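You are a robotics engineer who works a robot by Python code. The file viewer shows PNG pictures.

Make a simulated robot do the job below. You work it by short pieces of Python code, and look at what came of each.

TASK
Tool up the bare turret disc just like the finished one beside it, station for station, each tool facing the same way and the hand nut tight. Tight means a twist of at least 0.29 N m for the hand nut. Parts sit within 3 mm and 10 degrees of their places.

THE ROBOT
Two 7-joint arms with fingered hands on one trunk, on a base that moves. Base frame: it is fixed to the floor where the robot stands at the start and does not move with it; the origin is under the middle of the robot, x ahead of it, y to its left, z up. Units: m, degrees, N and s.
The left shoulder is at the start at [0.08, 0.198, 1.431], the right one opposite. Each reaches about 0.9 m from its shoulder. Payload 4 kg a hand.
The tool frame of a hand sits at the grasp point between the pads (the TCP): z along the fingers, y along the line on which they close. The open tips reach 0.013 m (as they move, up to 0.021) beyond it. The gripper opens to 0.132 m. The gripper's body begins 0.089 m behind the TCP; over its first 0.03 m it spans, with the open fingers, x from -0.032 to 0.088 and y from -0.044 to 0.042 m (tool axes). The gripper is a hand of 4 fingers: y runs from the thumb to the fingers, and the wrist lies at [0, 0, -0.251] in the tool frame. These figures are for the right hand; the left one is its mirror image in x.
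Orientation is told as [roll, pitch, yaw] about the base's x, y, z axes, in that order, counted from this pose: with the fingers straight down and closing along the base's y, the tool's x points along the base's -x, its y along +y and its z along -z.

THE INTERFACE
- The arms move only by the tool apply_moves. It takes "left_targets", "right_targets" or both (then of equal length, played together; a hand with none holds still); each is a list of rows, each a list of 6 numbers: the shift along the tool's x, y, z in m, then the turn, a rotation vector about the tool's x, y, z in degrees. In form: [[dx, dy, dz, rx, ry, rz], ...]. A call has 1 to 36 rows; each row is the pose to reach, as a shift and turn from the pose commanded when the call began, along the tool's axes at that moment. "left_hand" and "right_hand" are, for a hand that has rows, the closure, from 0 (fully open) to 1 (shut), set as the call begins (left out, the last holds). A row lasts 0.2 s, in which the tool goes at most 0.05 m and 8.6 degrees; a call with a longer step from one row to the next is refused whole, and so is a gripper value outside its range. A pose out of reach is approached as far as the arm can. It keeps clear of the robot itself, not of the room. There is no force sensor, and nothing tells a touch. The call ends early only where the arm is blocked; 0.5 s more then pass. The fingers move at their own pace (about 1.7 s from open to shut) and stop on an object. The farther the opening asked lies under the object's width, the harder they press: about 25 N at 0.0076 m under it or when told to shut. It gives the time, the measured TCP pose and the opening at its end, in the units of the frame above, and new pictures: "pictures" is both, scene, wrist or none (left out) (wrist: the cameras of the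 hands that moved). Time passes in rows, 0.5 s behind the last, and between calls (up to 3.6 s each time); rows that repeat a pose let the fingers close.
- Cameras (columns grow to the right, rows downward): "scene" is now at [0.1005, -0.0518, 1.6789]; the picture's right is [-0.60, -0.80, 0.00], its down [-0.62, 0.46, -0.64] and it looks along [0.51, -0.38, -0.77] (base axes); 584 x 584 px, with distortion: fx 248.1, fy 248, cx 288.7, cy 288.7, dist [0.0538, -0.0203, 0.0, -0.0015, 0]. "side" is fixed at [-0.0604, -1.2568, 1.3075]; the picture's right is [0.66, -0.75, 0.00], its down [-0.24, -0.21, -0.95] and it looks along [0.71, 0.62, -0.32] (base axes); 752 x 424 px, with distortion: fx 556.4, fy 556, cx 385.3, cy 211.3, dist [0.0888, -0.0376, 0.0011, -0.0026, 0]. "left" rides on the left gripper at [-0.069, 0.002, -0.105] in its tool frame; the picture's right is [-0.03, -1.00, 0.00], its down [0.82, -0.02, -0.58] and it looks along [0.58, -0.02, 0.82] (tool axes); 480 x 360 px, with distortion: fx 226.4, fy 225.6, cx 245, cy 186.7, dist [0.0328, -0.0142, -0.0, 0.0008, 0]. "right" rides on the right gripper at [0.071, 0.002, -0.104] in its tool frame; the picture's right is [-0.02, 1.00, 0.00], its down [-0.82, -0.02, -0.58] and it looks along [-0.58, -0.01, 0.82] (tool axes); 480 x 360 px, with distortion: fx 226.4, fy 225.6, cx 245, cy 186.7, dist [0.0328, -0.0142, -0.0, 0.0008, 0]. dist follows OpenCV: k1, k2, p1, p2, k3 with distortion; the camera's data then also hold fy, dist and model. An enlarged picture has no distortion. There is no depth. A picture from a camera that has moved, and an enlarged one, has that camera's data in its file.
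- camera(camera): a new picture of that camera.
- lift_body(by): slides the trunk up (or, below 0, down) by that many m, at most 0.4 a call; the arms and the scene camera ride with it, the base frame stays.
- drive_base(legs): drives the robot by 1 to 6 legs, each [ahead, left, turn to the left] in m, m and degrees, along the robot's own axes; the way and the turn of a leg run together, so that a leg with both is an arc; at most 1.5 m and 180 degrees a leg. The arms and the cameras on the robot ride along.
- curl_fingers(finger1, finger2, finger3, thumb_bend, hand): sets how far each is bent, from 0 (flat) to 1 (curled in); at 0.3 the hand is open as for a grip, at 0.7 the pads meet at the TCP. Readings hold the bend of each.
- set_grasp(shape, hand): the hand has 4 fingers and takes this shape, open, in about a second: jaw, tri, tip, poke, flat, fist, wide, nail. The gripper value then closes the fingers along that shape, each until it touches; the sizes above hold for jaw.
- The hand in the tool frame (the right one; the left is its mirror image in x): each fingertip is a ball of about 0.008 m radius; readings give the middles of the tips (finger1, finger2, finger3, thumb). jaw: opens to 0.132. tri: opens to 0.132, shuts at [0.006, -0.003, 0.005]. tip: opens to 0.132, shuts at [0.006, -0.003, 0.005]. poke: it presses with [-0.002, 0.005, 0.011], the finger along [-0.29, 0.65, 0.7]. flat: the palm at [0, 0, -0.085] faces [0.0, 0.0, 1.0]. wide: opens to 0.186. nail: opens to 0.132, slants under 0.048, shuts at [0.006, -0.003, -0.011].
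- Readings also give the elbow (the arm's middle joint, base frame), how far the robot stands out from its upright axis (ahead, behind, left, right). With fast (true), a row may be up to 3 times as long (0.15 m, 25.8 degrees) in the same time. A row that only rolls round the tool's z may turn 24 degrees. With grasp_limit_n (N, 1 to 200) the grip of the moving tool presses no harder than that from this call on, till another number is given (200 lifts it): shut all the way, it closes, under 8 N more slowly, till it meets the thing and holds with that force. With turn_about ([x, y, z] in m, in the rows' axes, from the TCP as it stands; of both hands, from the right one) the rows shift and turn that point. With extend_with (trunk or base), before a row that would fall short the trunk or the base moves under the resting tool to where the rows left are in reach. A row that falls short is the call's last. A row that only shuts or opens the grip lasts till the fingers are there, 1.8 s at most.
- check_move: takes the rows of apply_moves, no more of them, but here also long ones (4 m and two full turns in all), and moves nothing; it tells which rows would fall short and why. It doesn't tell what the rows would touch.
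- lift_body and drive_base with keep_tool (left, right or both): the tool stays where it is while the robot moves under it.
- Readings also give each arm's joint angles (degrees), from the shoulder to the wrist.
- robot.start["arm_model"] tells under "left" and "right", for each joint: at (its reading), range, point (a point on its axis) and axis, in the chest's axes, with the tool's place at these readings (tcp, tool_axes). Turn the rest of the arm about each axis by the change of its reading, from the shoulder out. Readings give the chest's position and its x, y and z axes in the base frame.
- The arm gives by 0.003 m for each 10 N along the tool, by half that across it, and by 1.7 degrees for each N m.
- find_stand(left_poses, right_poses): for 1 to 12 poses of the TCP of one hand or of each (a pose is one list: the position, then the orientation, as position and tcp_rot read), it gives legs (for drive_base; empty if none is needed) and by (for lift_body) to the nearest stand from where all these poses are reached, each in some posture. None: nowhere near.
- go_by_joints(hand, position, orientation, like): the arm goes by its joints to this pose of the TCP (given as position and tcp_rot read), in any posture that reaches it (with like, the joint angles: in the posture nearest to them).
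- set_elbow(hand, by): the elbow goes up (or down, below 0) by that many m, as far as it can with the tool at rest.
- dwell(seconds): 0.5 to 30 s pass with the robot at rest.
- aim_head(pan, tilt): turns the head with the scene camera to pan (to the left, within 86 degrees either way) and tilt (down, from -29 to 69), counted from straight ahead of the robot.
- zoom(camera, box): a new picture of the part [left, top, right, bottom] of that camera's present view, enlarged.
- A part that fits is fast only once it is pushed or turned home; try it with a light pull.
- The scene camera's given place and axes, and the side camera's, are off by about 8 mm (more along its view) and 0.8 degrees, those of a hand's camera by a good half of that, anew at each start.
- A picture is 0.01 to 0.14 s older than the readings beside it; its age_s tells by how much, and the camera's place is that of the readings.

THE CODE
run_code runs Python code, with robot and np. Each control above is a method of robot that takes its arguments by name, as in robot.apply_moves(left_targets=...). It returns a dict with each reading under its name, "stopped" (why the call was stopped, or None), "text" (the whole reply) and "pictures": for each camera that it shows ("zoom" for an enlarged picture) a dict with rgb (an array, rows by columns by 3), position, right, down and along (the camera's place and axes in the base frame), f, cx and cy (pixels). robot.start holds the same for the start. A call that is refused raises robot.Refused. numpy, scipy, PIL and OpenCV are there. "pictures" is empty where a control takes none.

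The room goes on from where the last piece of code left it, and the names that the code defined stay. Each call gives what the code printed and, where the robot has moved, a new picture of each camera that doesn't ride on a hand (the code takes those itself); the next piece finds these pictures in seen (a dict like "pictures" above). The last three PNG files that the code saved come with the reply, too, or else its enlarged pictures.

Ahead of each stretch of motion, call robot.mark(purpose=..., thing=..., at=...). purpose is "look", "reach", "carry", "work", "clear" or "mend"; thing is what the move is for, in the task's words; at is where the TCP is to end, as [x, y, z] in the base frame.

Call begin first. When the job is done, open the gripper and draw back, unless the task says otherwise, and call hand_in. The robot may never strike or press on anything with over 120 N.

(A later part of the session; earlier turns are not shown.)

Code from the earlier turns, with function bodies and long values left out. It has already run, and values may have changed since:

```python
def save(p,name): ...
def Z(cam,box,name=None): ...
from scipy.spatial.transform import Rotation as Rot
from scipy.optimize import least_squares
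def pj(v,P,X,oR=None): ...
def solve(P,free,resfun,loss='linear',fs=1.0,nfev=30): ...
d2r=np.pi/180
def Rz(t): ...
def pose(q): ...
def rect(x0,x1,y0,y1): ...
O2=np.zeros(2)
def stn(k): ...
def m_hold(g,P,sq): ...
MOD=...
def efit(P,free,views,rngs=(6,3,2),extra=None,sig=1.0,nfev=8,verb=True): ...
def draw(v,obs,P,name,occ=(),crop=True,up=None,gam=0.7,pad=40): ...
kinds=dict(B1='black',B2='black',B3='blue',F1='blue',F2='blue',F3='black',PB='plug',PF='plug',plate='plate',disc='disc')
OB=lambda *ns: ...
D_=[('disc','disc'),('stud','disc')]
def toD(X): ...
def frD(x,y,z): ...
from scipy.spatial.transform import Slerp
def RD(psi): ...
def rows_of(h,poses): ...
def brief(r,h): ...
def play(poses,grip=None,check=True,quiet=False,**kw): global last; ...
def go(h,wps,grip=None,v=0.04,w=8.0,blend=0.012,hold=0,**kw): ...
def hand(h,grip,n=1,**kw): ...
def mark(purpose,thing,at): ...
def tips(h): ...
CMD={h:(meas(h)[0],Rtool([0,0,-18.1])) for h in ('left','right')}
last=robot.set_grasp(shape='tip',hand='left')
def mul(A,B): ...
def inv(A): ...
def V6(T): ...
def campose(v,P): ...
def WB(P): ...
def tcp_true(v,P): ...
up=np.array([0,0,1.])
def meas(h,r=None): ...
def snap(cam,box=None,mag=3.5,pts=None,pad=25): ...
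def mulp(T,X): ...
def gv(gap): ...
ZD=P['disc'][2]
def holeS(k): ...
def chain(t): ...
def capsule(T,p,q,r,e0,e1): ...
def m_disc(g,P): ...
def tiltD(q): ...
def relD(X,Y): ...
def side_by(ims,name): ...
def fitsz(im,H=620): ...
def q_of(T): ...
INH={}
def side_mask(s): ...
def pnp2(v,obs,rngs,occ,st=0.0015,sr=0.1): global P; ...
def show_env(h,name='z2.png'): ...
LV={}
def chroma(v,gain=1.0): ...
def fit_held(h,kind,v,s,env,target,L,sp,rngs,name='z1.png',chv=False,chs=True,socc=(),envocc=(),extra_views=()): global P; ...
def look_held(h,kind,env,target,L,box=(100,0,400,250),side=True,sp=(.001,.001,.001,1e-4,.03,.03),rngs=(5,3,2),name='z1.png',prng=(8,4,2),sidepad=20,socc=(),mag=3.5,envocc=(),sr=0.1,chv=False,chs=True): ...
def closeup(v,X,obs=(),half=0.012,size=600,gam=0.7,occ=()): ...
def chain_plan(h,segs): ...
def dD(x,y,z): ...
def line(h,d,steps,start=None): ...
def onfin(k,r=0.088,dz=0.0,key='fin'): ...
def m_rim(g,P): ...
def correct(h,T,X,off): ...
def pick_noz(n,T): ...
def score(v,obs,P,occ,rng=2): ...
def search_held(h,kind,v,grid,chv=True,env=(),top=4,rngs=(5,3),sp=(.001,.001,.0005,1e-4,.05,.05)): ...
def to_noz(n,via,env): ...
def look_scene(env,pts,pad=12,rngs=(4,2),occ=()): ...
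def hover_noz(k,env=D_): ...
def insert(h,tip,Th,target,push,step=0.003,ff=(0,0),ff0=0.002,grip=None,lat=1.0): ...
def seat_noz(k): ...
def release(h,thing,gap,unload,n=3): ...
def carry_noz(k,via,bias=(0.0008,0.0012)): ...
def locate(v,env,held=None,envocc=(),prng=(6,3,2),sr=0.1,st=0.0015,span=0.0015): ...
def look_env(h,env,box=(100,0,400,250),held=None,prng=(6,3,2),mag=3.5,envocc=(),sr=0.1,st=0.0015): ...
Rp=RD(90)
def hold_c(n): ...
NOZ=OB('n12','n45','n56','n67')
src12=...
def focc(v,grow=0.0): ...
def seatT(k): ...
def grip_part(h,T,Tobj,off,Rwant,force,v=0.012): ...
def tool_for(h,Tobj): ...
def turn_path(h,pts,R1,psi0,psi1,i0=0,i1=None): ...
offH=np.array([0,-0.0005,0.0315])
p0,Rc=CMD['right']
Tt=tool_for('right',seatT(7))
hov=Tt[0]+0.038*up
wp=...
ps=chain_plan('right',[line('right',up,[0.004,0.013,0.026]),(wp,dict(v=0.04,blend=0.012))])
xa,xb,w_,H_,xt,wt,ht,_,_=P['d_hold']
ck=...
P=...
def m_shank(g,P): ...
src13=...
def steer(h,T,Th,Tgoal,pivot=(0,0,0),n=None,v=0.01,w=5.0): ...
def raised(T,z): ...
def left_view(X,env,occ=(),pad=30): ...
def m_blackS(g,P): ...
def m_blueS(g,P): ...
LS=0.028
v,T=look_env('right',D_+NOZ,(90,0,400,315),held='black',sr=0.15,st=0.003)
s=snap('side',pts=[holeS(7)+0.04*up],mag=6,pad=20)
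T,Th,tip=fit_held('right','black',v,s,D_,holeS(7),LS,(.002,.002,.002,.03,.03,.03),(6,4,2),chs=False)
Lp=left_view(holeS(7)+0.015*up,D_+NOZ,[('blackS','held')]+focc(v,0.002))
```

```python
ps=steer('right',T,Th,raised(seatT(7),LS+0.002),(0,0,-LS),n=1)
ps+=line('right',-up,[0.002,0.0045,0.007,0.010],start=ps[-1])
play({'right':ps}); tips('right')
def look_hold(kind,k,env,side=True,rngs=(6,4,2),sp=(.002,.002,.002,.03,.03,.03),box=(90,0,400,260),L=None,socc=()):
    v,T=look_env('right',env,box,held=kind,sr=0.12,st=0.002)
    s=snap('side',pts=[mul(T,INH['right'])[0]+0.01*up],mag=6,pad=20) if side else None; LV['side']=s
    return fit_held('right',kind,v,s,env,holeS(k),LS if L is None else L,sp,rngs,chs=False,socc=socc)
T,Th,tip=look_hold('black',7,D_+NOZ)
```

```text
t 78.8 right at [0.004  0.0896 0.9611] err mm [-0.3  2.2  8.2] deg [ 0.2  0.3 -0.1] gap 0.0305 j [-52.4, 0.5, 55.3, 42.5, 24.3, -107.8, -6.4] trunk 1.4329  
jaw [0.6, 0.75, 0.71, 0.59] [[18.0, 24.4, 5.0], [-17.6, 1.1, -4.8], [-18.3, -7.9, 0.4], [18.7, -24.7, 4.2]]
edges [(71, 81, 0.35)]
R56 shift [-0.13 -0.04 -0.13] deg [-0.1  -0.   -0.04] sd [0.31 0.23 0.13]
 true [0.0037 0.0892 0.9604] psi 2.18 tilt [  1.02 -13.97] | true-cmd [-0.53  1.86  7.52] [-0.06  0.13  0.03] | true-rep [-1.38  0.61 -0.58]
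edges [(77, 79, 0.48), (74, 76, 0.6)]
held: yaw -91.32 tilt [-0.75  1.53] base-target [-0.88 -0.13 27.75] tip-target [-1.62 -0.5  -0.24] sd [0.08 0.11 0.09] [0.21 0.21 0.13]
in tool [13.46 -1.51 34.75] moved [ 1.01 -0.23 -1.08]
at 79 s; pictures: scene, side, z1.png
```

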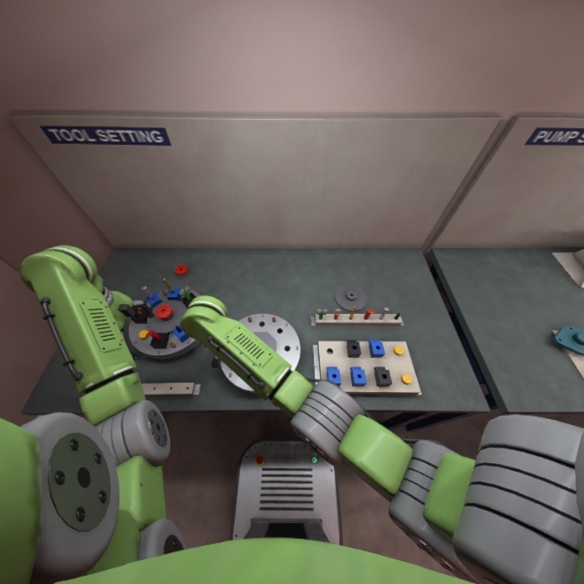

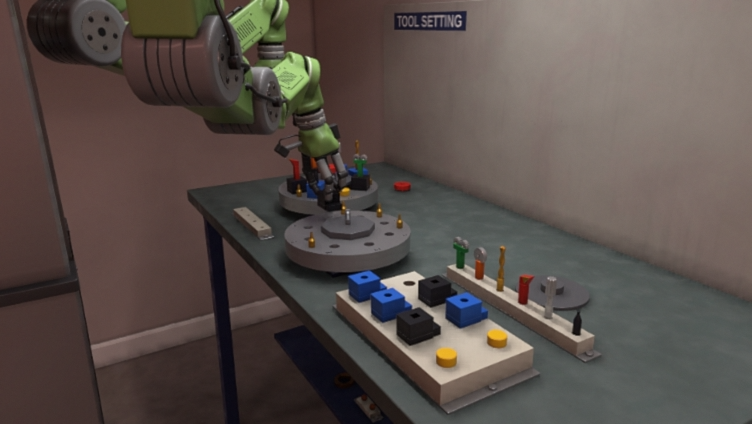

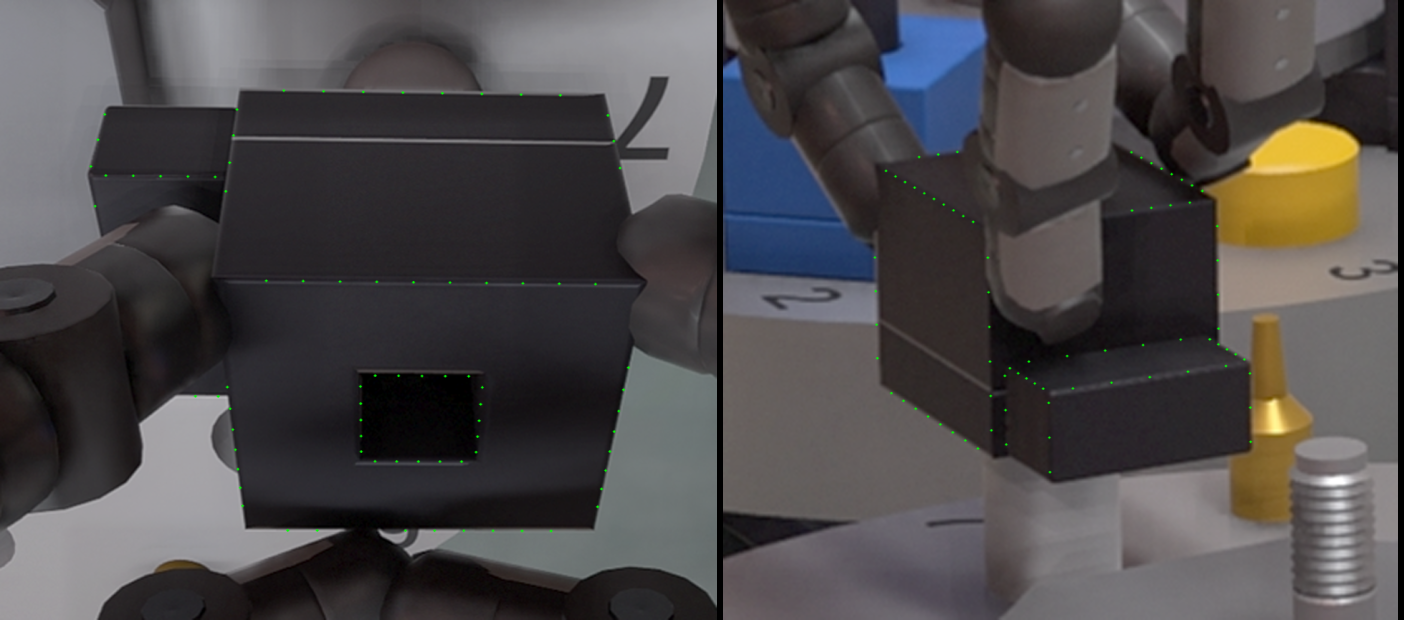

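```python
p,R=CMD['right']; sv=CMD['right']; CMD['right']=(p+0.007*up,R)
G_=raised(seatT(7),LS+0.0012); G_=(G_[0]+dD(0.001,0,0),Rot.from_rotvec(dD(0,-0.5*d2r,0)).as_matrix()@G_[1])
ps=[(p+0.008*up+dD(0.0008,0,0),R)]+steer('right',T,Th,G_,(0,0,-LS),n=1); CMD['right']=sv
ps+=line('right',-up,[0.002,0.0045,0.007],start=ps[-1])
play({'right':ps}); tips('right')
T,Th,tip=look_hold('black',7,D_+NOZ)
```

```text
t 80.2 right at [0.0049 0.0878 0.9561] err mm [0.1 0.7 1.6] deg [ 0.1 -0.1 -0.2] gap 0.0303 j [-53.0, -2.4, 55.3, 45.5, 21.5, -104.6, -8.4] trunk 1.4321  
jaw [0.6, 0.75, 0.71, 0.59] [[18.0, 24.4, 5.0], [-17.6, 1.1, -4.8], [-18.3, -7.9, 0.4], [18.7, -24.7, 4.2]]
edges [(64, 75, 0.21)]
R58 shift [-0.17 -0.01 -0.18] deg [-0.1   0.01 -0.01] sd [0.3  0.19 0.12]
 true [0.0046 0.0885 0.9545] psi 3.50 tilt [  2.18 -16.26] | true-cmd [-0.18  1.38 -0.04] [-0.01 -0.18 -0.01] | true-rep [-0.07 -0.28 -0.38]
edges [(80, 80, 0.42), (72, 75, 0.59)]
held: yaw -90.39 tilt [0.29 1.05] base-target [ 0.56 -0.27 20.19] tip-target [ 0.05 -0.13 -7.8 ] sd [0.08 0.1  0.09] [0.2  0.2  0.13]
in tool [14.81 -1.31 35.86] moved [1.34 0.2  1.1 ]
at 80 s; pictures: scene, side, z1.png
```

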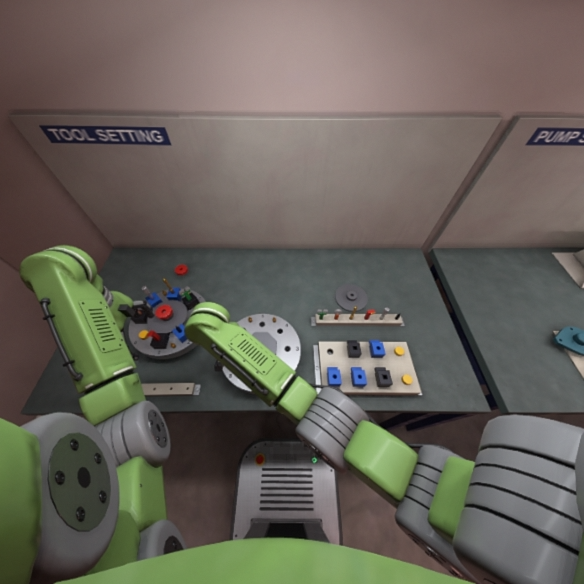

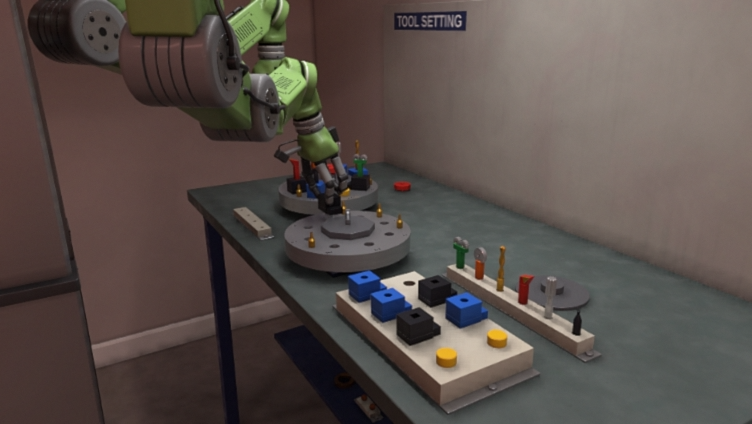

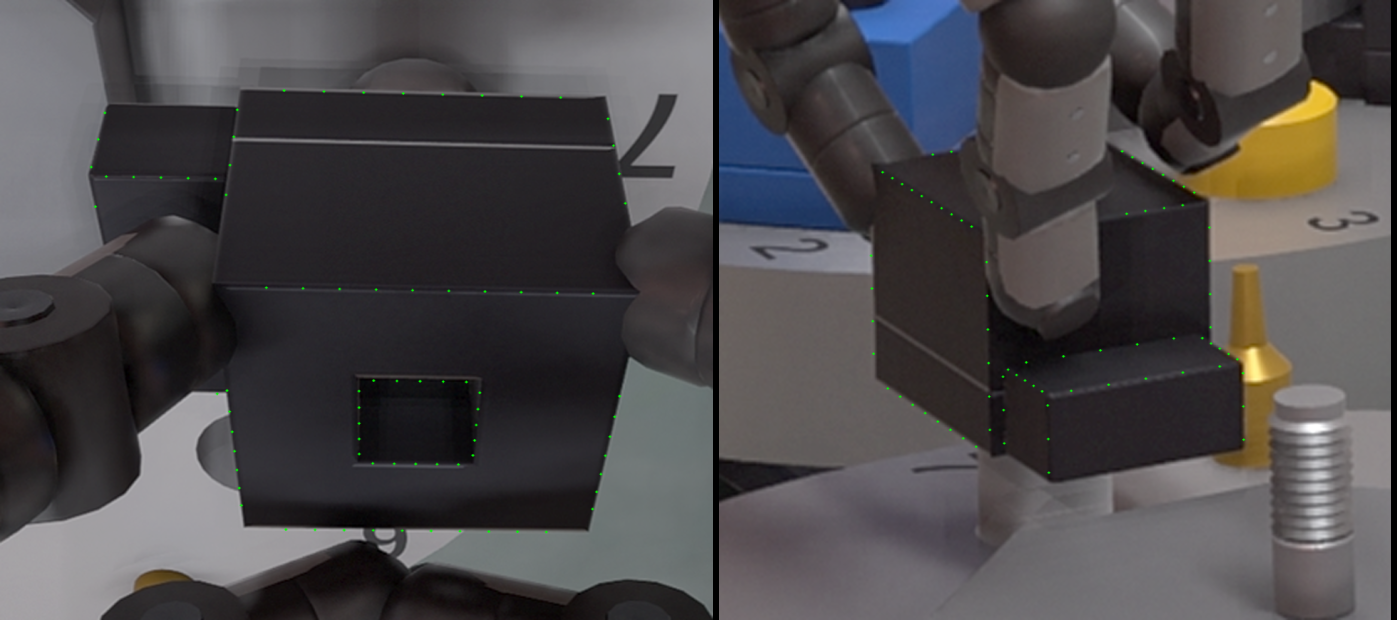

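```python
mark('carry','tool holder',T[0]-0.02*up)
p,R=CMD['right']; e=dD(-0.0008,0.0003,0)
play({'right':[(p+e*f-z*up,R) for f,z in [(0.7,0.003),(1,0.007),(1,0.011),(1,0.015),(1,0.019),(1,0.0215),(1,0.0232)]]}); tips('right')
T,Th,tip=look_hold('black',7,D_+NOZ)
```

```text
t 81.8 right at [0.0033 0.0889 0.9352] err mm [-0.7  1.5  3.9] deg [ 0.1 -0.1 -0.2] gap 0.0306 j [-53.1, -1.5, 52.3, 44.6, 19.6, -100.7, -9.6] trunk 1.4335  
jaw [0.6, 0.75, 0.71, 0.59] [[18.5, 25.6, 4.4], [-17.6, 1.1, -4.8], [-18.3, -7.9, 0.4], [18.7, -24.7, 4.2]]
edges [(60, 63, 0.36)]
R60 shift [-0.26 -0.05 -0.37] deg [-0.2   0.02  0.05] sd [0.25 0.19 0.12]
 true [0.0036 0.0886 0.9339] psi 3.58 tilt [  2.32 -16.34] | true-cmd [-0.43  1.16  2.53] [ 0.11 -0.27  0.07] | true-rep [-0.38 -0.66 -0.3 ]
edges [(80, 81, 0.45), (64, 68, 0.41)]
held: yaw -90.34 tilt [-0.42  0.24] base-target [-0.11 -0.45  0.14] tip-target [ -0.23  -0.65 -27.86] sd [0.08 0.1  0.09] [0.2  0.19 0.14]
in tool [14.36 -1.65 35.37] moved [-0.45 -0.33 -0.48]
at 82 s; pictures: scene, side, z1.png
```

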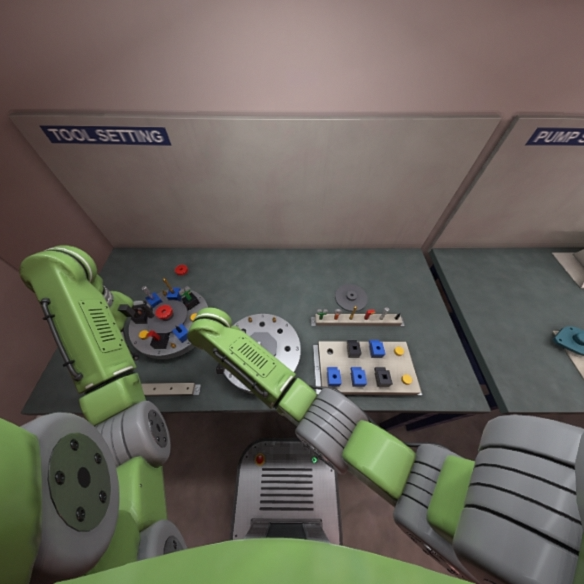

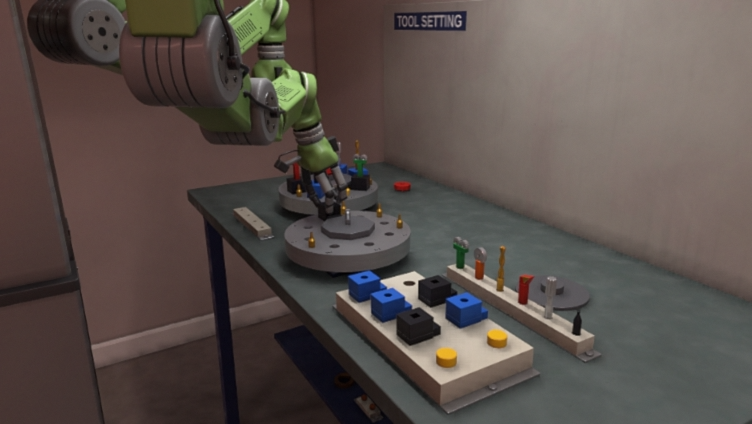

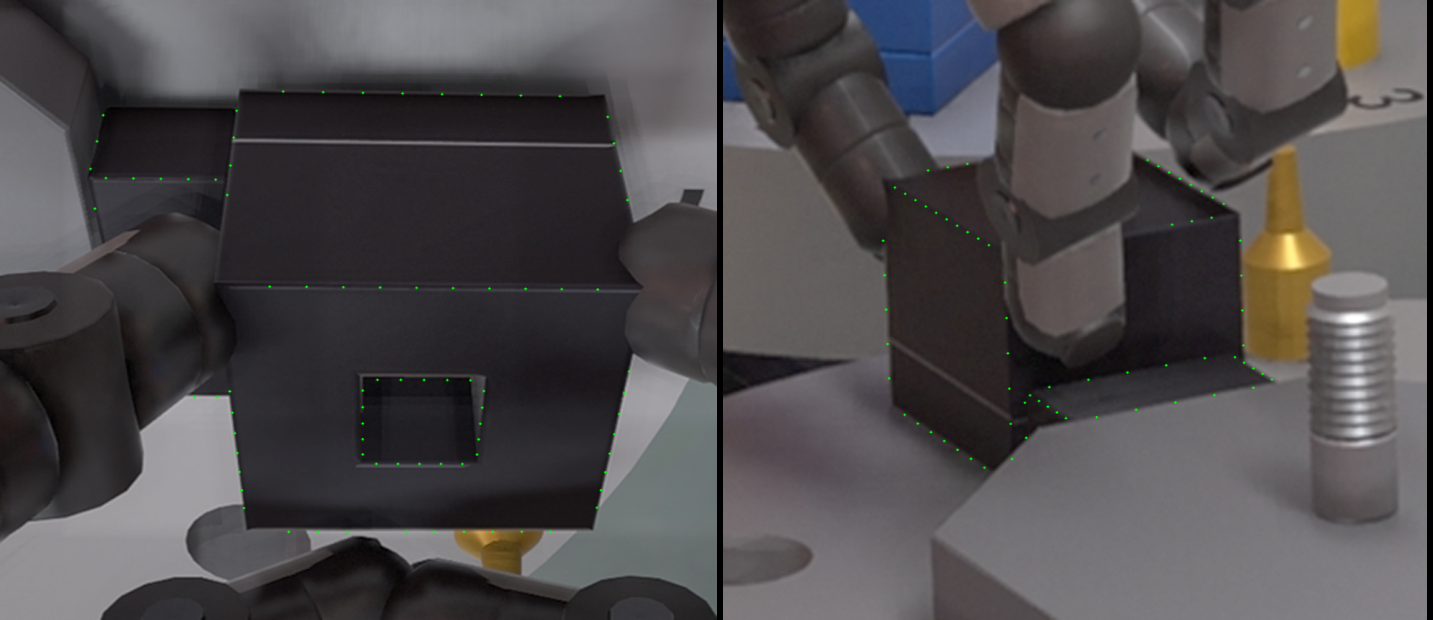

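```python
src14=r'''
AM=robot.start['arm_model']
def fk(h,q):
    m=AM[h]; T=(np.zeros(3),np.eye(3)); pts=[];axs=[]
    for i in range(7):
        p=np.array(m['point'][i]); a=np.array(m['axis'][i]); pts.append(mulp(T,p)); axs.append(T[1]@a)
        R=Rot.from_rotvec(a/np.linalg.norm(a)*np.radians(q[i]-m['at'][i])).as_matrix(); T=mul(T,(p-R@p,R))
    return mul(T,(np.array(m['tcp']),np.array(m['tool_axes']).T)),np.array(pts),np.array(axs)
def ik_path(h,q,T0,poses,wj=np.ones(7)):
    q=np.array(q,float); off=mul(fk(h,q)[0],inv(T0)); out=[]; prev=T0
    for Tp in poses:
        sl=Slerp([0,1],Rot.from_matrix([prev[1],Tp[1]]))
        for f in (0.25,0.5,0.75,1,1):
            G_=mul(off,(prev[0]+f*(Tp[0]-prev[0]),sl(f).as_matrix())); T,pts,axs=fk(h,q)
            J=np.vstack([np.cross(axs,T[0]-pts).T,axs.T])*wj; e=np.r_[G_[0]-T[0],Rot.from_matrix(G_[1]@T[1].T).as_rotvec()]
            q=q+np.degrees(wj*(J.T@np.linalg.solve(J@J.T+1e-7*np.eye(6),e)))
        out.append(q.copy()); prev=Tp
    return np.array(out)
def predict(h,poses,show=True):
    qs=ik_path(h,last[h+'_joint angles'],CMD[h],poses); x3=[fk(h,q)[1][2][0] for q in qs]
    if show: print('predict end',qs[-1].round(0),'min x3 %.3f'%min(x3),'j7',qs[:,6].min().round(),qs[:,6].max().round(),'j6',abs(qs[:,5]).max().round())
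    return qs
'''
open('lib14.py','w').write(src14); exec(src14)
A_=(frD(0.0018,-0.2302,0.903),RD(90))
pp=[(A_[0]+0.06*up,RD(90)),(frD(0,-0.17,1.015),RD(70)),(frD(0,-0.04,1.02),RD(35)),(frD(0,0.075,1.015),RD(0)),(frD(0,0.0874,0.967),RD(0))]
print(ik_path('right',[-9.5,-14.8,32.7,85.7,47.1,-130.0,-124.2],A_,pp)[-1].round(1),'real [-47.9, 10.5, 54.1, 30.9, 39.4, -117.2, -3.6]')
A_=(frD(-0.111,0.2528,0.8748),RD(90))
pp=[(frD(-0.111,0.2528,0.915),RD(90)),(frD(-0.075,0.19,0.965),RD(90)),(frD(0,0.07,0.985),RD(90)),(frD(0.1008,-0.0626,0.9293),RD(90))]
print(ik_path('left',[31.8,-31.7,36.8,92.3,139.0,119.8,-72.1],A_,pp)[-1].round(1),'real [-21.0, 13.1, 23.8, 65.2, 133.9, 127.9, -24.3]')
for h,q in [('left',[17.6,-40.7,45.4,101.7,129.3,134.8,-67.4]),('left',[27.9,-38.9,45.4,98.4,131.7,132.4,-75.8]),('right',[36.8,-42.2,57.4,97.7,60.5,-148.3,-66.4]),('left',[31.6,-32.7,90.3,58.1,113.7,155.0,-97.2])]: print(fk(h,q)[1][2:4])
p0,Rc=CMD['right']
for nm in ('F1','F2','F3'):
  for dx in (-0.0155,0,0.0205):
    X=toD(P[nm][:3]); pp=[(p0+0.05*up,Rc),(frD(-0.02,-0.1,0.99),RD(0)),(frD(X[0]+dx,X[1],0.945),RD(0))]
    print(nm,dx,end=' '); predict('right',pp)
```

```text
[ -48.    11.2   50.    36.4   41.  -120.3   -1.6] real [-47.9, 10.5, 54.1, 30.9, 39.4, -117.2, -3.6]
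[-21.2  14.1  22.3  65.3 134.5 127.  -23.5] real [-21.0, 13.1, 23.8, 65.2, 133.9, 127.9, -24.3]
[[-0.0271  0.1657 -0.1274]
 [ 0.0205  0.1805 -0.2918]]
[[-0.0159  0.1495 -0.1307]
 [ 0.0328  0.1749 -0.2935]]
[[-0.0132 -0.1286 -0.1241]
 [ 0.0503 -0.176  -0.2766]]
[[ 0.      0.1513 -0.1413]
 [ 0.1374  0.2356 -0.2008]]
F1 -0.0155 predict end [ -13.  -57.   71.   85.   43. -123.  -34.] min x3 -0.060 j7 -34.0 -7.0 j6 132.0
F1 0 predict end [ -13.  -53.   72.   82.   43. -124.  -35.] min x3 -0.054 j7 -35.0 -7.0 j6 132.0
F1 0.0205 predict end [ -12.  -49.   72.   78.   44. -125.  -35.] min x3 -0.047 j7 -35.0 -7.0 j6 132.0
F2 -0.0155 predict end [   5.  -56.   68.   88.   44. -125.  -51.] min x3 -0.062 j7 -51.0 -7.0 j6 132.0
F2 0 predict end [   4.  -53.   69.   85.   44. -126.  -51.] min x3 -0.056 j7 -51.0 -7.0 j6 132.0
F2 0.0205 predict end [   4.  -48.   69.   81.   45. -126.  -50.] min x3 -0.048 j7 -50.0 -7.0 j6 132.0
F3 -0.0155 predict end [  22.  -50.   66.   86.   46. -127.  -67.] min x3 -0.043 j7 -67.0 -7.0 j6 132.0
F3 0 predict end [  20.  -47.   66.   83.   46. -128.  -65.] min x3 -0.039 j7 -65.0 -7.0 j6 132.0
F3 0.0205 predict end [  19.  -43.   67.   79.   46. -128.  -63.] min x3 -0.032 j7 -63.0 -7.0 j6 132.0
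at 82 s; pictures: none, as the robot has not moved
```

```python
src15=r'''
def chestT(r=None):
    r=r or last; R=np.array(r['chest axes']).T; U,_,Vt=np.linalg.svd(R); return mul(WB(P),(np.array(r['chest position']),U@Vt))
def posture(h,Tw,j3,q0):
    G_=mul(inv(chestT()),Tw)
    def f(x):
        T=fk(h,np.r_[x[:2],j3,x[2:]])[0]; return np.r_[(T[0]-G_[0])*3,Rot.from_matrix(T[1]@G_[1].T).as_rotvec()]
    s=least_squares(f,np.delete(np.array(q0,float),2)); return np.r_[s.x[:2],j3,s.x[2:]],np.linalg.norm(s.fun)
def jpath(h,q0,q1,n=11):
    out=[]
    for f in np.linspace(0,1,n):
        q=np.array(q0)+f*(np.array(q1)-np.array(q0)); T,pts,_=fk(h,q); T=mul(chestT(),T); out.append(np.r_[toD(T[0]),np.degrees(np.arccos(-T[1][2,2])),pts[2][0]])
    return np.array(out)
def by_joints(h,Tw,like):
    global last
    Tb=mul(inv(WB(P)),Tw); rpy=Rot.from_matrix(Tb[1]@np.diag([-1.,1,-1])).as_euler('xyz',degrees=True)
    r=robot.go_by_joints(hand=h,position=[float(x) for x in Tb[0]],orientation=[float(x) for x in rpy],like=[float(x) for x in like]); last=r; CMD[h]=Tw; brief(r,h)
    if r['stopped']: print(r['text']); CMD[h]=meas(h); raise RuntimeError('stopped')
    return r
'''
open('lib15.py','w').write(src15); exec(src15)
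P['S7']=q_of(seatT(7)); kinds['S7']='black'
release('right','tool holder',0.056,(0,0,0.002),n=4); tips('right')
p0,Rc=CMD['right']
go('right',[(p0+0.03*up,Rc),(frD(-0.005,0.075,1.005),Rot.from_rotvec(dD(0,8*d2r,0)).as_matrix()@Rc)],v=0.03,blend=0.008,grip=gv(0.054))
def tray_grip(n,psi):
    R=RD(psi); far=abs(psi)<90; pin=np.array([-0.018 if far else 0.018,0,0.0315])
    return (mulp(pose(P[n]),[0.0025,0,0])-R@pin,R),pin
Tg,pin=tray_grip('F1',0)
for j3 in (15,25,35):
    q,e=posture('right',raised(Tg,0.036),j3,[-13,-25,25,105,60,-145,-35]); print(q.round(1),e)
q,e=posture('right',raised(Tg,0.036),22,[-13,-25,25,105,60,-145,-35])
print(jpath('right',last['right_joint angles'],q))
sc=look_scene(D_,[frD(.13,.13,ZD),frD(-.13,-.13,ZD),frD(-.13,.13,ZD),frD(.13,-.13,ZD)],pad=0)
s=snap('side',pts=[holeS(7)+0.015*up],mag=6,pad=20); draw(s,OB('S7','n67'),P,'z1.png',occ=D_);
```

```text
t 83.1 right at [0.0042 0.0893 0.9338] err mm [0.2 1.9 0.5] deg [ 0.1 -0.1 -0.2] gap 0.056 j [-53.0, -1.4, 52.3, 44.5, 19.6, -100.6, -9.6] trunk 1.4333  
jaw [0.53, 0.55, 0.54, 0.52] [[17.6, 37.3, 5.0], [-17.6, 31.7, 5.1], [-18.2, -33.8, 5.0], [19.4, -38.0, 5.0]]
t 84.6 right at [-0.0046  0.0762  1.0068] err mm [0.4 1.2 1.8] deg [ 0.1 -0.3 -0.1] gap 0.0542 j [-49.6, -2.5, 64.1, 43.3, 36.5, -120.6, -3.8] trunk 1.4314  
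[ -12.8  -22.    15.   120.3   61.4 -149.3  -16.5] 1.7960090507230088e-11
[ -12.8  -27.7   25.   114.3   58.3 -145.4  -19.6] 2.5964058569831137e-08
[ -12.8  -33.6   35.   108.    54.8 -140.9  -23.1] 1.3469054164775225e-08
<string>:12: RuntimeWarning: invalid value encountered in arccos
[[-0.0076  0.0764  1.0073  8.6236  0.0725]
 [-0.0003  0.0433  0.9925  7.4261  0.0674]
 [ 0.0029  0.0093  0.9789  6.2954  0.0616]
 [ 0.002  -0.025   0.9668  5.2346  0.0554]
 [-0.003  -0.059   0.9565  4.2463  0.0488]
 [-0.0119 -0.0923  0.948   3.3331  0.0419]
 [-0.0246 -0.1243  0.9415  2.4971  0.0347]
 [-0.0407 -0.1544  0.9373  1.74    0.0273]
 [-0.0598 -0.1823  0.9353  1.0609  0.02  ]
 [-0.0816 -0.2076  0.9357  0.4461  0.0126]
 [-0.1054 -0.2299  0.9385     nan  0.0054]]
edges [(294, 584, 0.15)]
S62 shift [ 0.28  0.13 -0.39] deg [ 0.01 -0.01 -0.01] sd [0.58 0.58 0.3 ]
at 85 s; pictures: scene, side, z1.png
```

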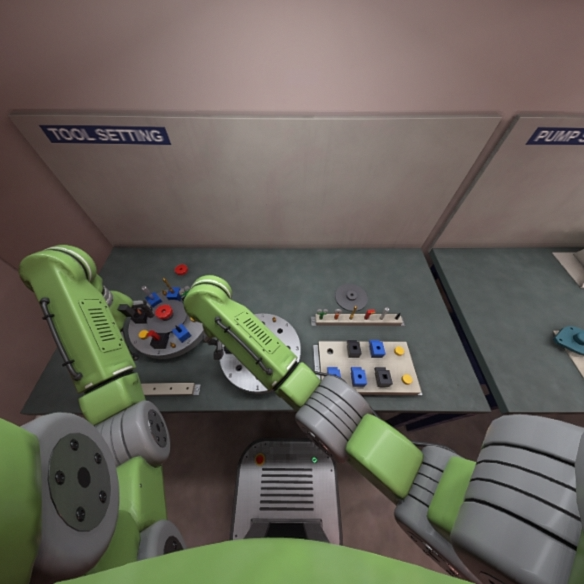

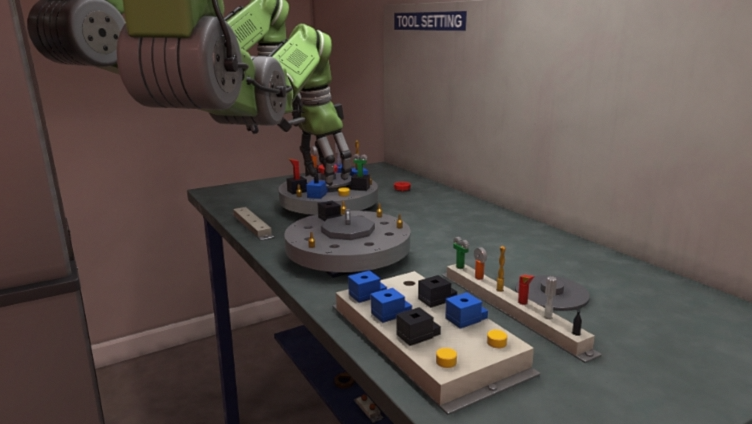

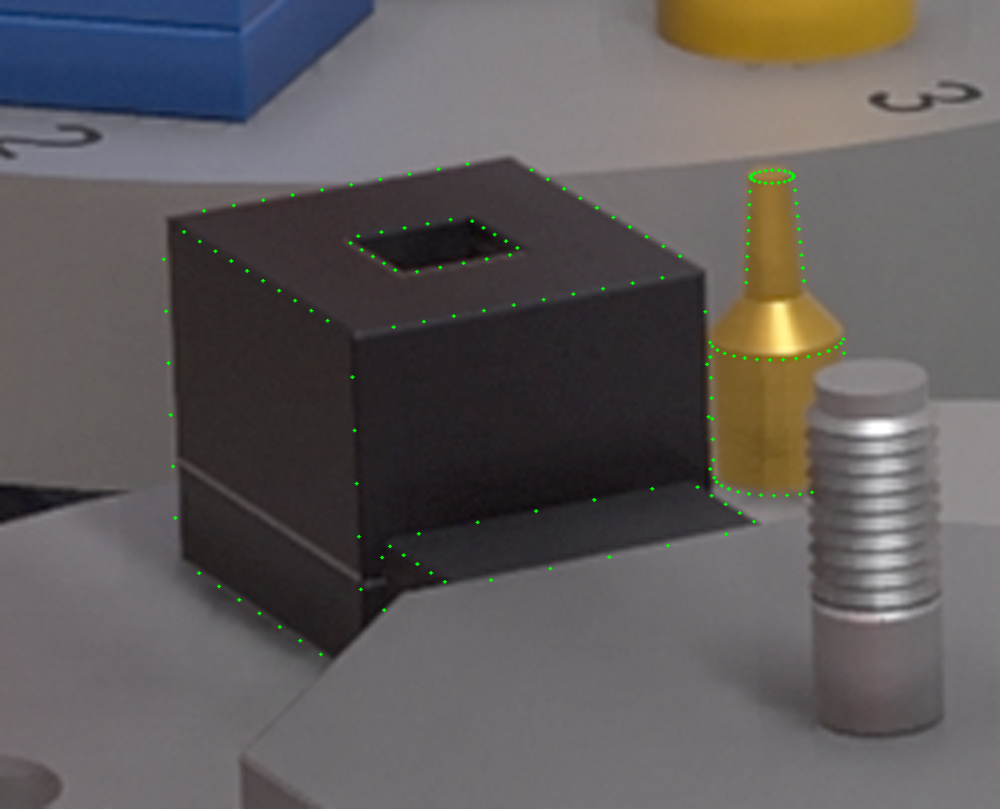

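```python
Th_=raised(Tg,0.052); q,e=posture('right',Th_,26,[-13,-25,25,105,60,-145,-35]); print(q.round(1)); print(jpath('right',last['right_joint angles'],q,6))
mark('reach','tool holder',Tg[0])
by_joints('right',Th_,q)
go('right',[raised(Tg,0.021)],v=0.02)
TRAY=['F1','F2','F3','B2','B3','PB','PF']
v,T=look_env('right',OB(*TRAY)+D_,(90,0,400,315),sr=0.15,st=0.003); show_env('right','z1.png')
print('holder in tool',mulp(inv(T),P['F1'][:3])*1e3)
```

```text
[ -12.7  -27.4   26.   116.1   64.3 -152.7  -13.6]
[[-0.0076  0.0764  1.0073  8.6236  0.0725]
 [ 0.001   0.0091  0.9828  5.9519  0.061 ]
 [-0.0059 -0.059   0.9642  3.7155  0.0475]
 [-0.0274 -0.1238  0.9527  1.9526  0.0325]
 [-0.0616 -0.1818  0.9492  0.6827  0.017 ]
 [-0.1054 -0.2299  0.9545     nan  0.0018]]
t 87.6 right at [-0.1053 -0.2305  0.96  ] err mm [ 0.1 -0.5  5.6] deg [-0.  -0.1  0.1] gap 0.0542 j [-13.5, -40.7, 49.3, 105.3, 62.0, -150.4, -15.1] trunk 1.4113  
t 88.6 right at [-0.1056 -0.2299  0.9283] err mm [-0.2  0.1  4.9] deg [-0.1 -0.   0.1] gap 0.0542 j [-13.5, -37.0, 40.8, 106.3, 55.4, -142.1, -21.8] trunk 1.4113  
edges [(121, 124, 0.45)]
R64 shift [-0.03  0.01  0.09] deg [ 0.03 -0.   -0.01] sd [0.26 0.29 0.17]
 true [-0.1056 -0.2299  0.9274] psi 0.22 tilt [-0.34 -0.07] | true-cmd [-0.21  0.06  3.95] [-0.35 -0.07  0.22] | true-rep [ 1.11 -0.25 -0.62]
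holder in tool [-15.6371   0.2178  56.466 ]
at 89 s; pictures: scene, side, z1.png
```

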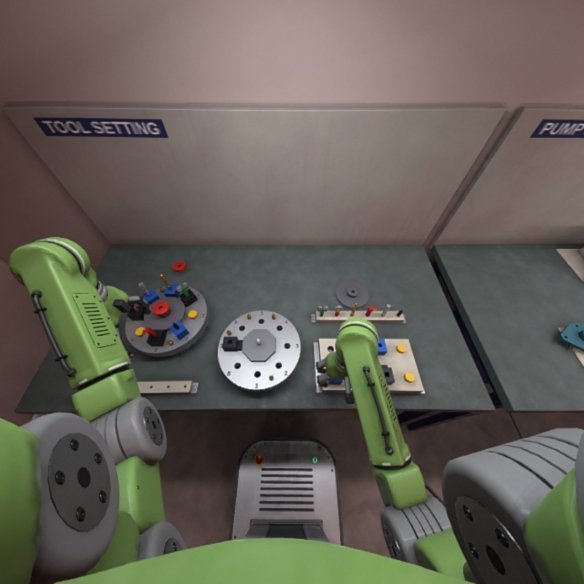

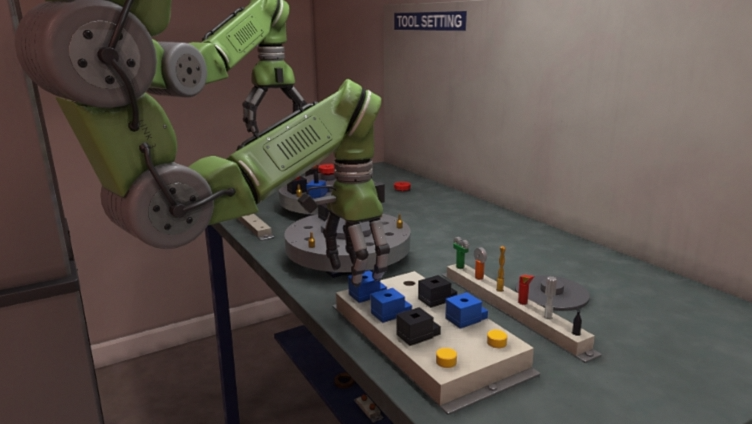

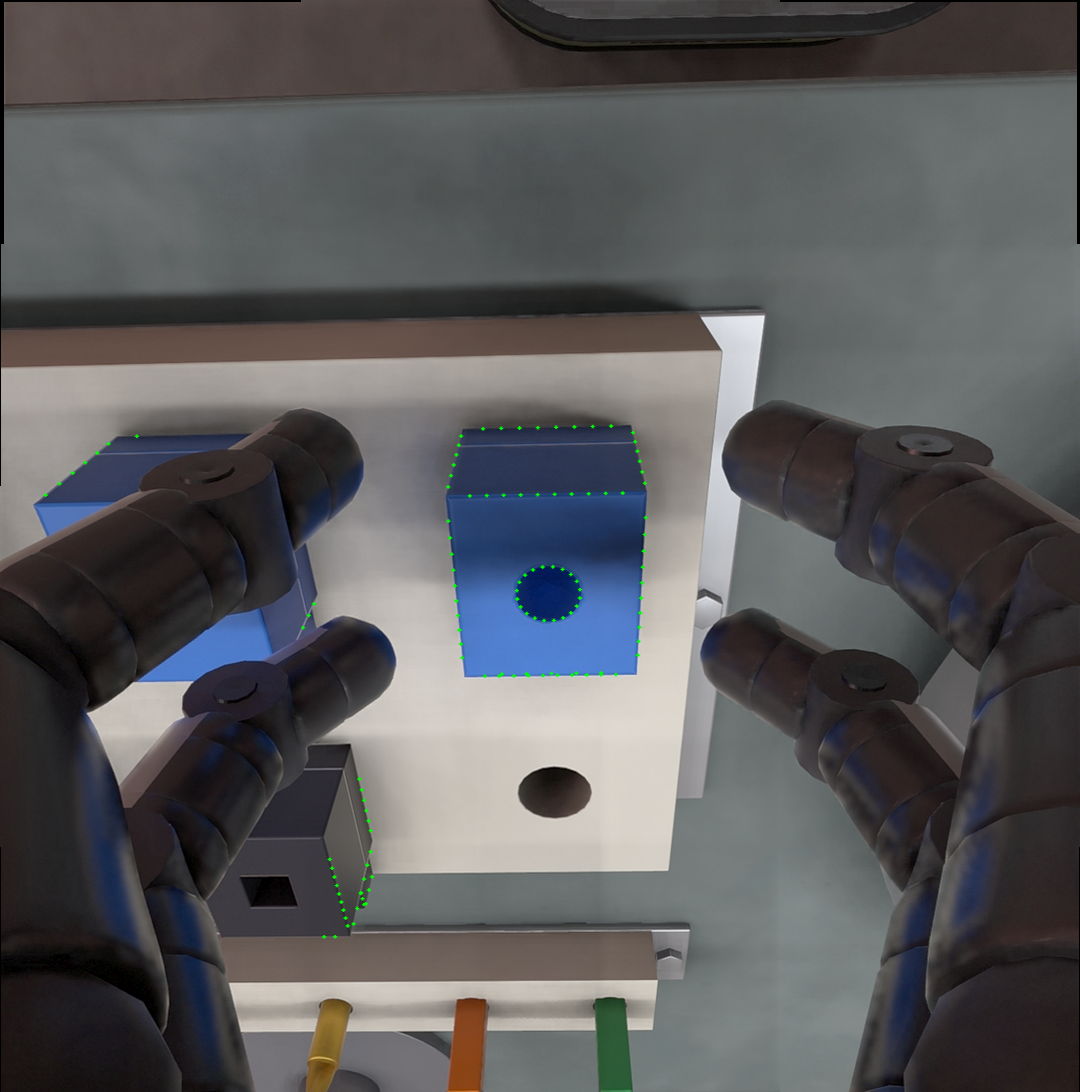

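```python
def grip_part(h,T,Tobj,off,Rwant,gap,force=200,v=0.012,n=1):
    p,R=CMD[h]; dR=Rwant@T[1].T; Tn=(Tobj[0]-Rwant@off,Rwant)
    go(h,[(p+Tn[0]-T[0],dR@R)],v=v); CMD[h]=Tn
    hand(h,gv(gap),n=n,grasp_limit_n=force); tips(h); INH[h]=mul(inv(Tn),Tobj)
def hold_off(psi): return np.array([-0.0155,0,0.0315]) if abs(psi)<90 else np.array([0.0155,0,0.0315])
grip_part('right',T,pose(P['F1']),hold_off(0),RD(0),0.026)
def carry_hold(k,psi0,psi1,via,i1=None,hz=0.006):
    p0,Rc=CMD['right']; Tt=tool_for('right',seatT(k)); hov=Tt[0]+(LS+hz)*up
    mark('carry','tool holder',Tt[0])
    pts=[p0+0.036*up]+[frD(*w) for w in via]+[hov+0.042*up,hov+0.015*up,hov]
    wp=turn_path('right',pts,Tt[1],psi0,psi1,0,len(pts)-3 if i1 is None else i1)
    ps=chain_plan('right',[line('right',up,[0.004,0.013,0.025]),(wp,dict(v=0.04,blend=0.008))]); return ps
ps=carry_hold(6,0,-135,[(-0.06,-0.225,0.965),(-0.0,-0.18,1.01),(0.04,-0.06,1.022)])
print(len(ps)); qs=predict('right',ps); print(qs.round(0)[::3]); print(robot.check_move(right_targets=rows_of('right',ps))['text'][:300]); print(last['text'])
```

```text
t 89.8 right at [-0.1048 -0.2294  0.9035] err mm [0.4 0.6 5. ] deg [-0.1  0.1 -0.3] gap 0.0542 j [-13.1, -34.7, 35.7, 105.5, 51.0, -135.4, -26.4] trunk 1.4113  
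t 91.1 right at [-0.105  -0.2306  0.9038] err mm [ 0.4 -0.7  1.4] deg [ 0.2 -0.  -0.5] gap 0.0249 j [-13.1, -34.8, 35.8, 105.6, 51.0, -135.5, -26.4] trunk 1.4113  
jaw [0.64, 0.6, 0.6, 0.63] [[18.0, 18.7, 4.9], [-18.2, 24.2, 6.1], [-18.2, -24.8, 4.9], [18.8, -20.3, 4.4]]
24
predict end [ -41.   26.   45.   23.   38. -114.  123.] min x3 -0.024 j7 -26.0 126.0 j6 153.0
[[ -13.  -35.   37.  106.   52. -137.  -26.]
 [ -13.  -38.   45.  105.   59. -146.  -18.]
 [ -13.  -34.   61.   88.   64. -152.   10.]
 [ -17.  -28.   73.   69.   64. -153.   38.]
 [ -25.  -18.   76.   55.   59. -147.   63.]
 [ -31.   -6.   73.   42.   54. -140.   87.]
 [ -37.    9.   64.   31.   47. -130.  109.]
 [ -41.   25.   49.   22.   40. -119.  126.]]
every row is in reach
right fingertips at the last pose, as now bent (base frame): [[0.819, -0.451, 0.962], [0.789, -0.472, 0.961], [0.767, -0.429, 0.961], [0.802, -0.416, 0.963]]
time: 91.1
left_position: [0.7623, -0.1951, 1.0776]
left_tcp_rot: [-0.1, -0.3, 72.4]
left_finger_gap: 0.0992
left_shape: tip
left_bend: [0.4, 0.4, 0.4, 0.41]
left_fingertips: [[-0.0181, 0.0574, 0.0053], [0.0173, 0.0564, 0.0045], [0.0182, -0.0568, 0.0058], [-0.0197, -0.058, 0.0056]]
left_joint angles: [31.5, -33.4, 95.5, 54.6, 111.1, 158.0, -99.8]
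left_elbow: [0.48, -0.2633, 1.2269]
right_position: [0.5319, -0.6772, 0.9068]
right_tcp_rot: [0.3, 0.0, -18.0]
right_finger_gap: 0.0249
right_shape: jaw
right_bend: [0.64, 0.6, 0.6, 0.63]
right_fingertips: [[0.018, 0.0187, 0.0049], [-0.0182, 0.0242, 0.0061], [-0.0182, -0.0248, 0.0049], [0.0188, -0.0203, 0.0044]]
right_joint angles: [-13.1, -34.8, 35.8, 105.6, 51.0, -135.5, -26.4]
right_elbow: [0.2299, -0.6489, 1.1034]
right joints allow a turn about the tool's z of: [210.0, -150.0]
trunk travel left (down, up): [-0.821, 0.019]
robot x, y, heading: [0.2673, -0.4418, -18.2]
stands out: [0.465, 0.275, 0.483, 0.283]
chest position: [0.2732, -0.4435, 1.4113]
chest axes: [[0.9505, -0.3108, -0.0006], [0.3108, 0.9505, -0.0004], [0.0007, 0.0002, 1.0]]
head pan, tilt: [0.0, 55.1]
at 91 s; pictures: scene, side
```

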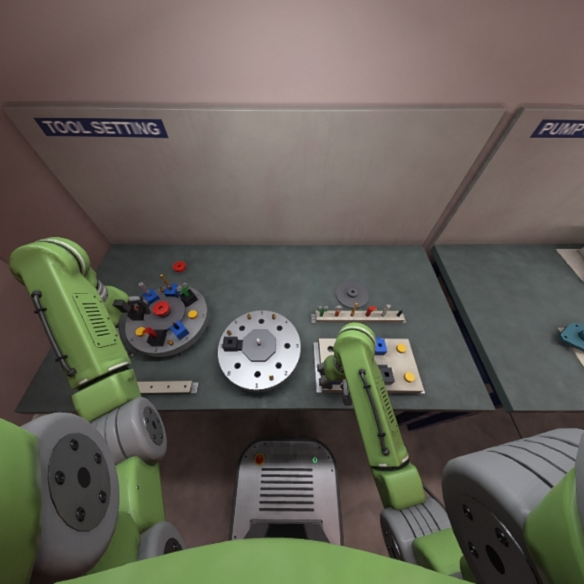

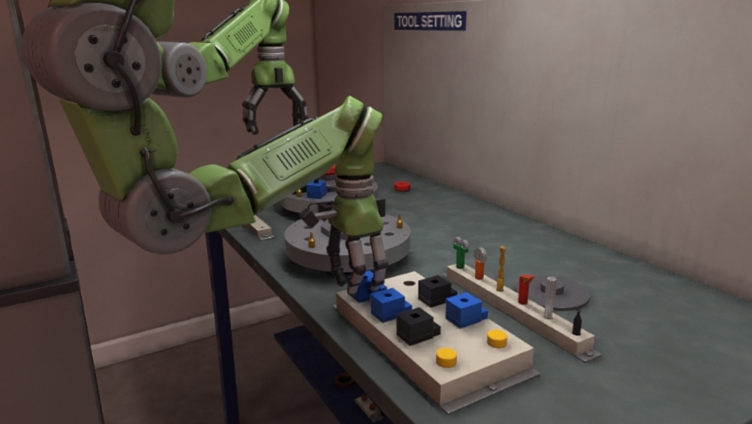

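```python
play({'right':ps}); tips('right')
PLACED=OB('S7')
ENVD=lambda:D_+NOZ+PLACED
T,Th,tip=look_hold('blue',6,ENVD(),rngs=(8,4,2),box=(90,0,400,300)); show_env('right')
```

```text
t 97.0 right at [0.0763 0.0724 0.9653] err mm [ 3.1 -0.8  4.1] deg [ 0.4  0.2 -0.2] gap 0.0245 j [-40.7, 25.3, 47.1, 20.2, 37.5, -113.0, 122.2] trunk 1.4119  
jaw [0.62, 0.62, 0.62, 0.63] [[17.7, 21.4, 5.0], [-18.3, 21.6, 4.9], [-17.0, -20.0, 5.1], [19.4, -21.0, 6.2]]
edges [(268, 273, 0.2)]
R65 shift [-0.18 -0.32  0.16] deg [ 0.19 -0.07  0.13] sd [0.24 0.2  0.13]
 true [0.0759 0.0724 0.9633] psi -135.03 tilt [0.36 0.35] | true-cmd [ 2.7  -0.81  2.15] [ 0.36  0.35 -0.11] | true-rep [ 0.85  0.34 -0.98]
edges [(3, 67, 0.04), (26, 102, 0.85)]
held: yaw -136.04 tilt [0.43 0.73] base-target [ 0.06 -0.99 35.45] tip-target [-0.29 -0.78  7.46] sd [0.34 0.38 0.22] [1.07 0.6  0.53]
in tool [-17.5   -1.43  32.2 ] moved [-2.   -1.43  0.7 ]
at 97 s; pictures: scene, side, z1.png, z2.png
```

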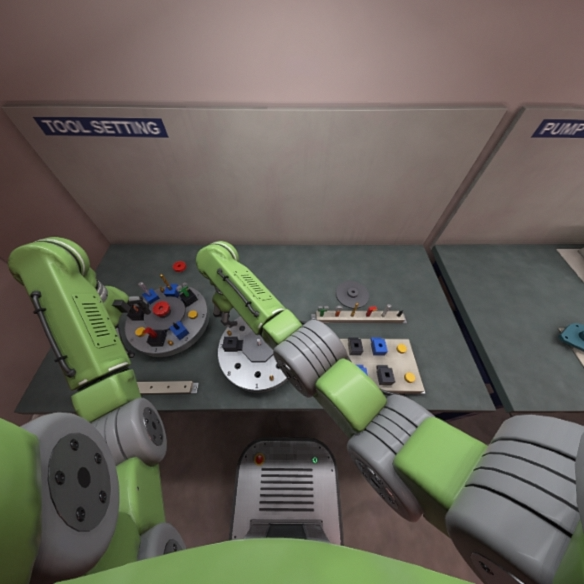

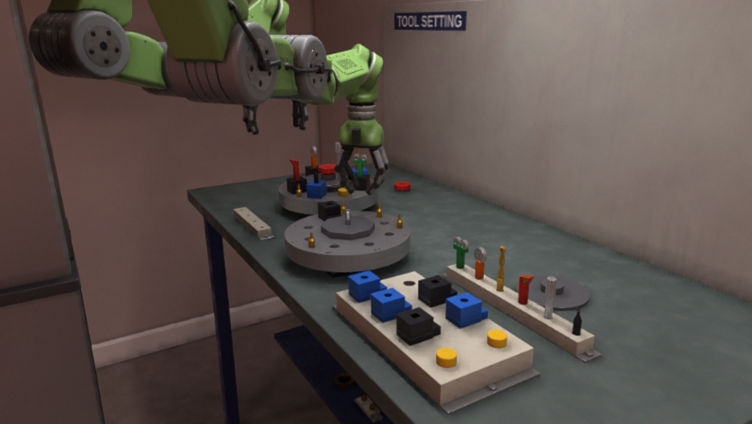

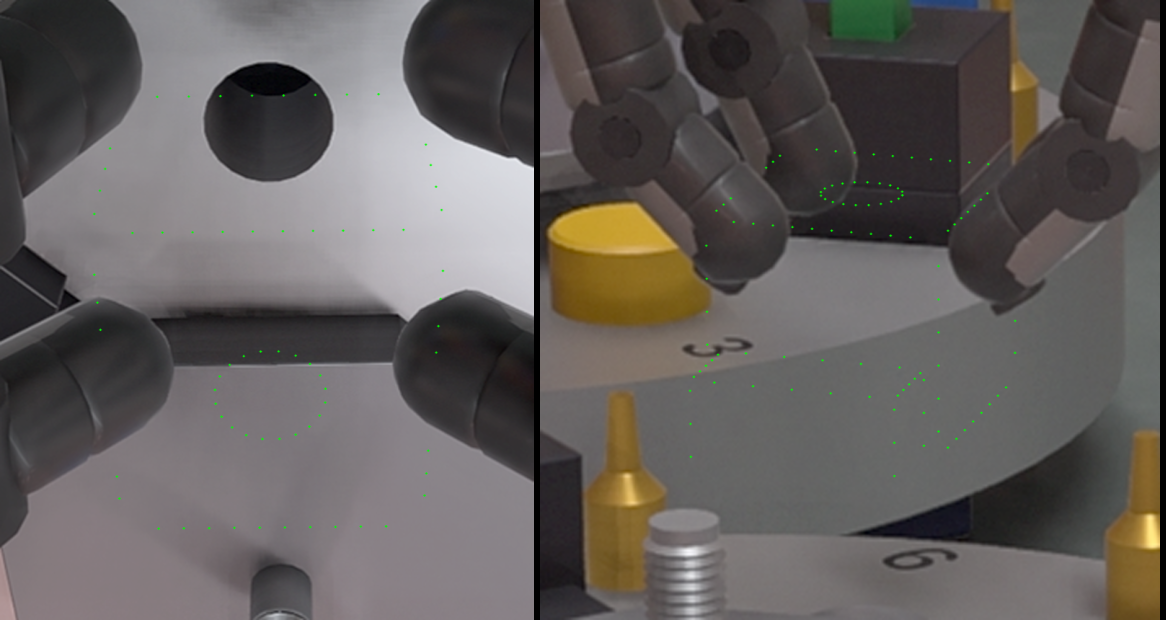

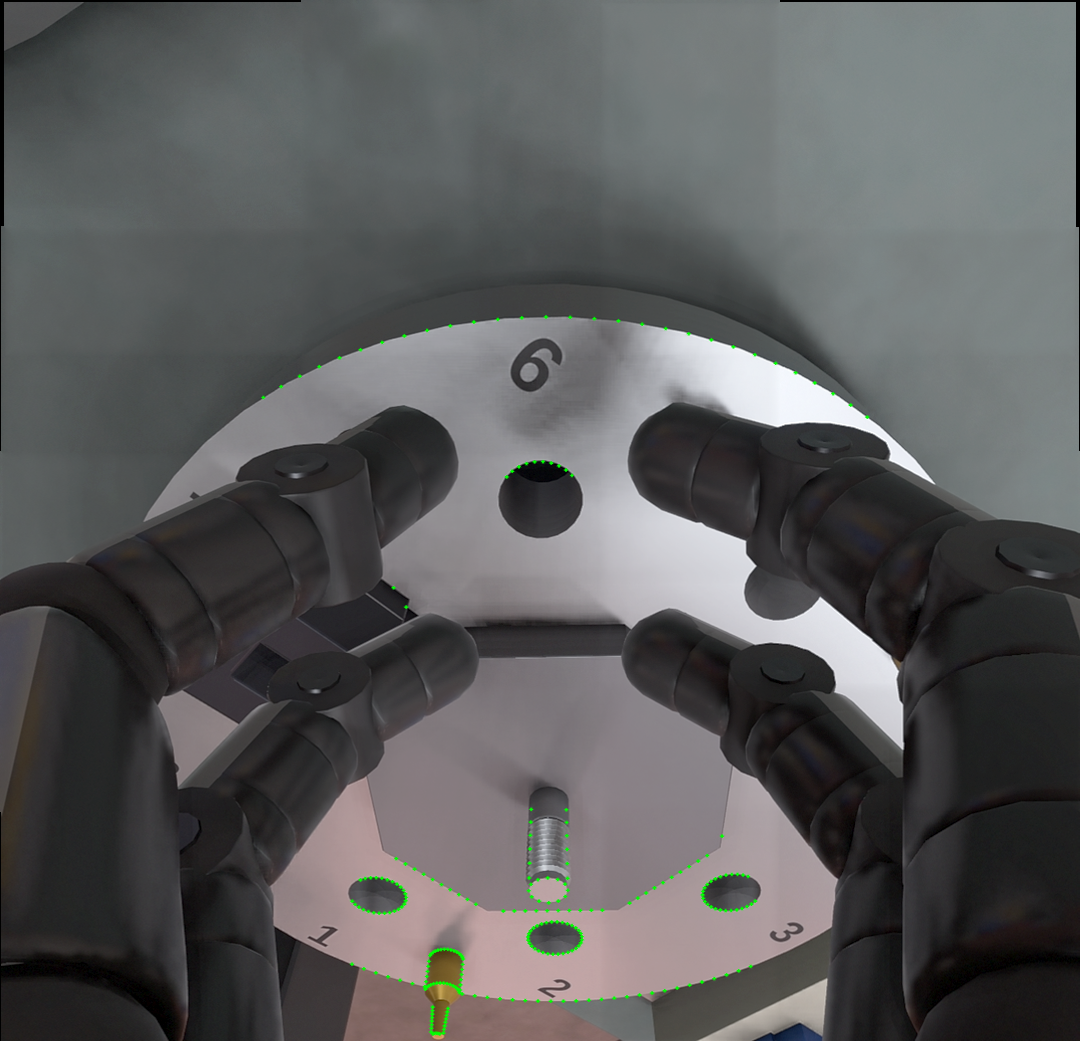

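```python
s=snap('side',pts=[P['F1'][:3]+0.015*up,P['B1'][:3]],mag=6,pad=25); draw(s,OB('F1','F2'),P,'z1.png',crop=False)
s2=Z('side',[230,190,530,400]); save(s2,'z2.png')
Q,sd,Ms=efit(P,{'F1':(P['F1'],np.array([.001,.001,.002,.1]))},[(s,OB('F1'),OB('F2'))],(6,3,2)); print(relD(Q['F1'][:3],P['F1'][:3]),np.degrees(Q['F1'][3]-P['F1'][3]))
```

```text
edges [(99, 99, 0.39)]
[-0.39 -0.56  0.31] -0.34555074473870395
at 97 s; pictures: z1.png, z2.png
```

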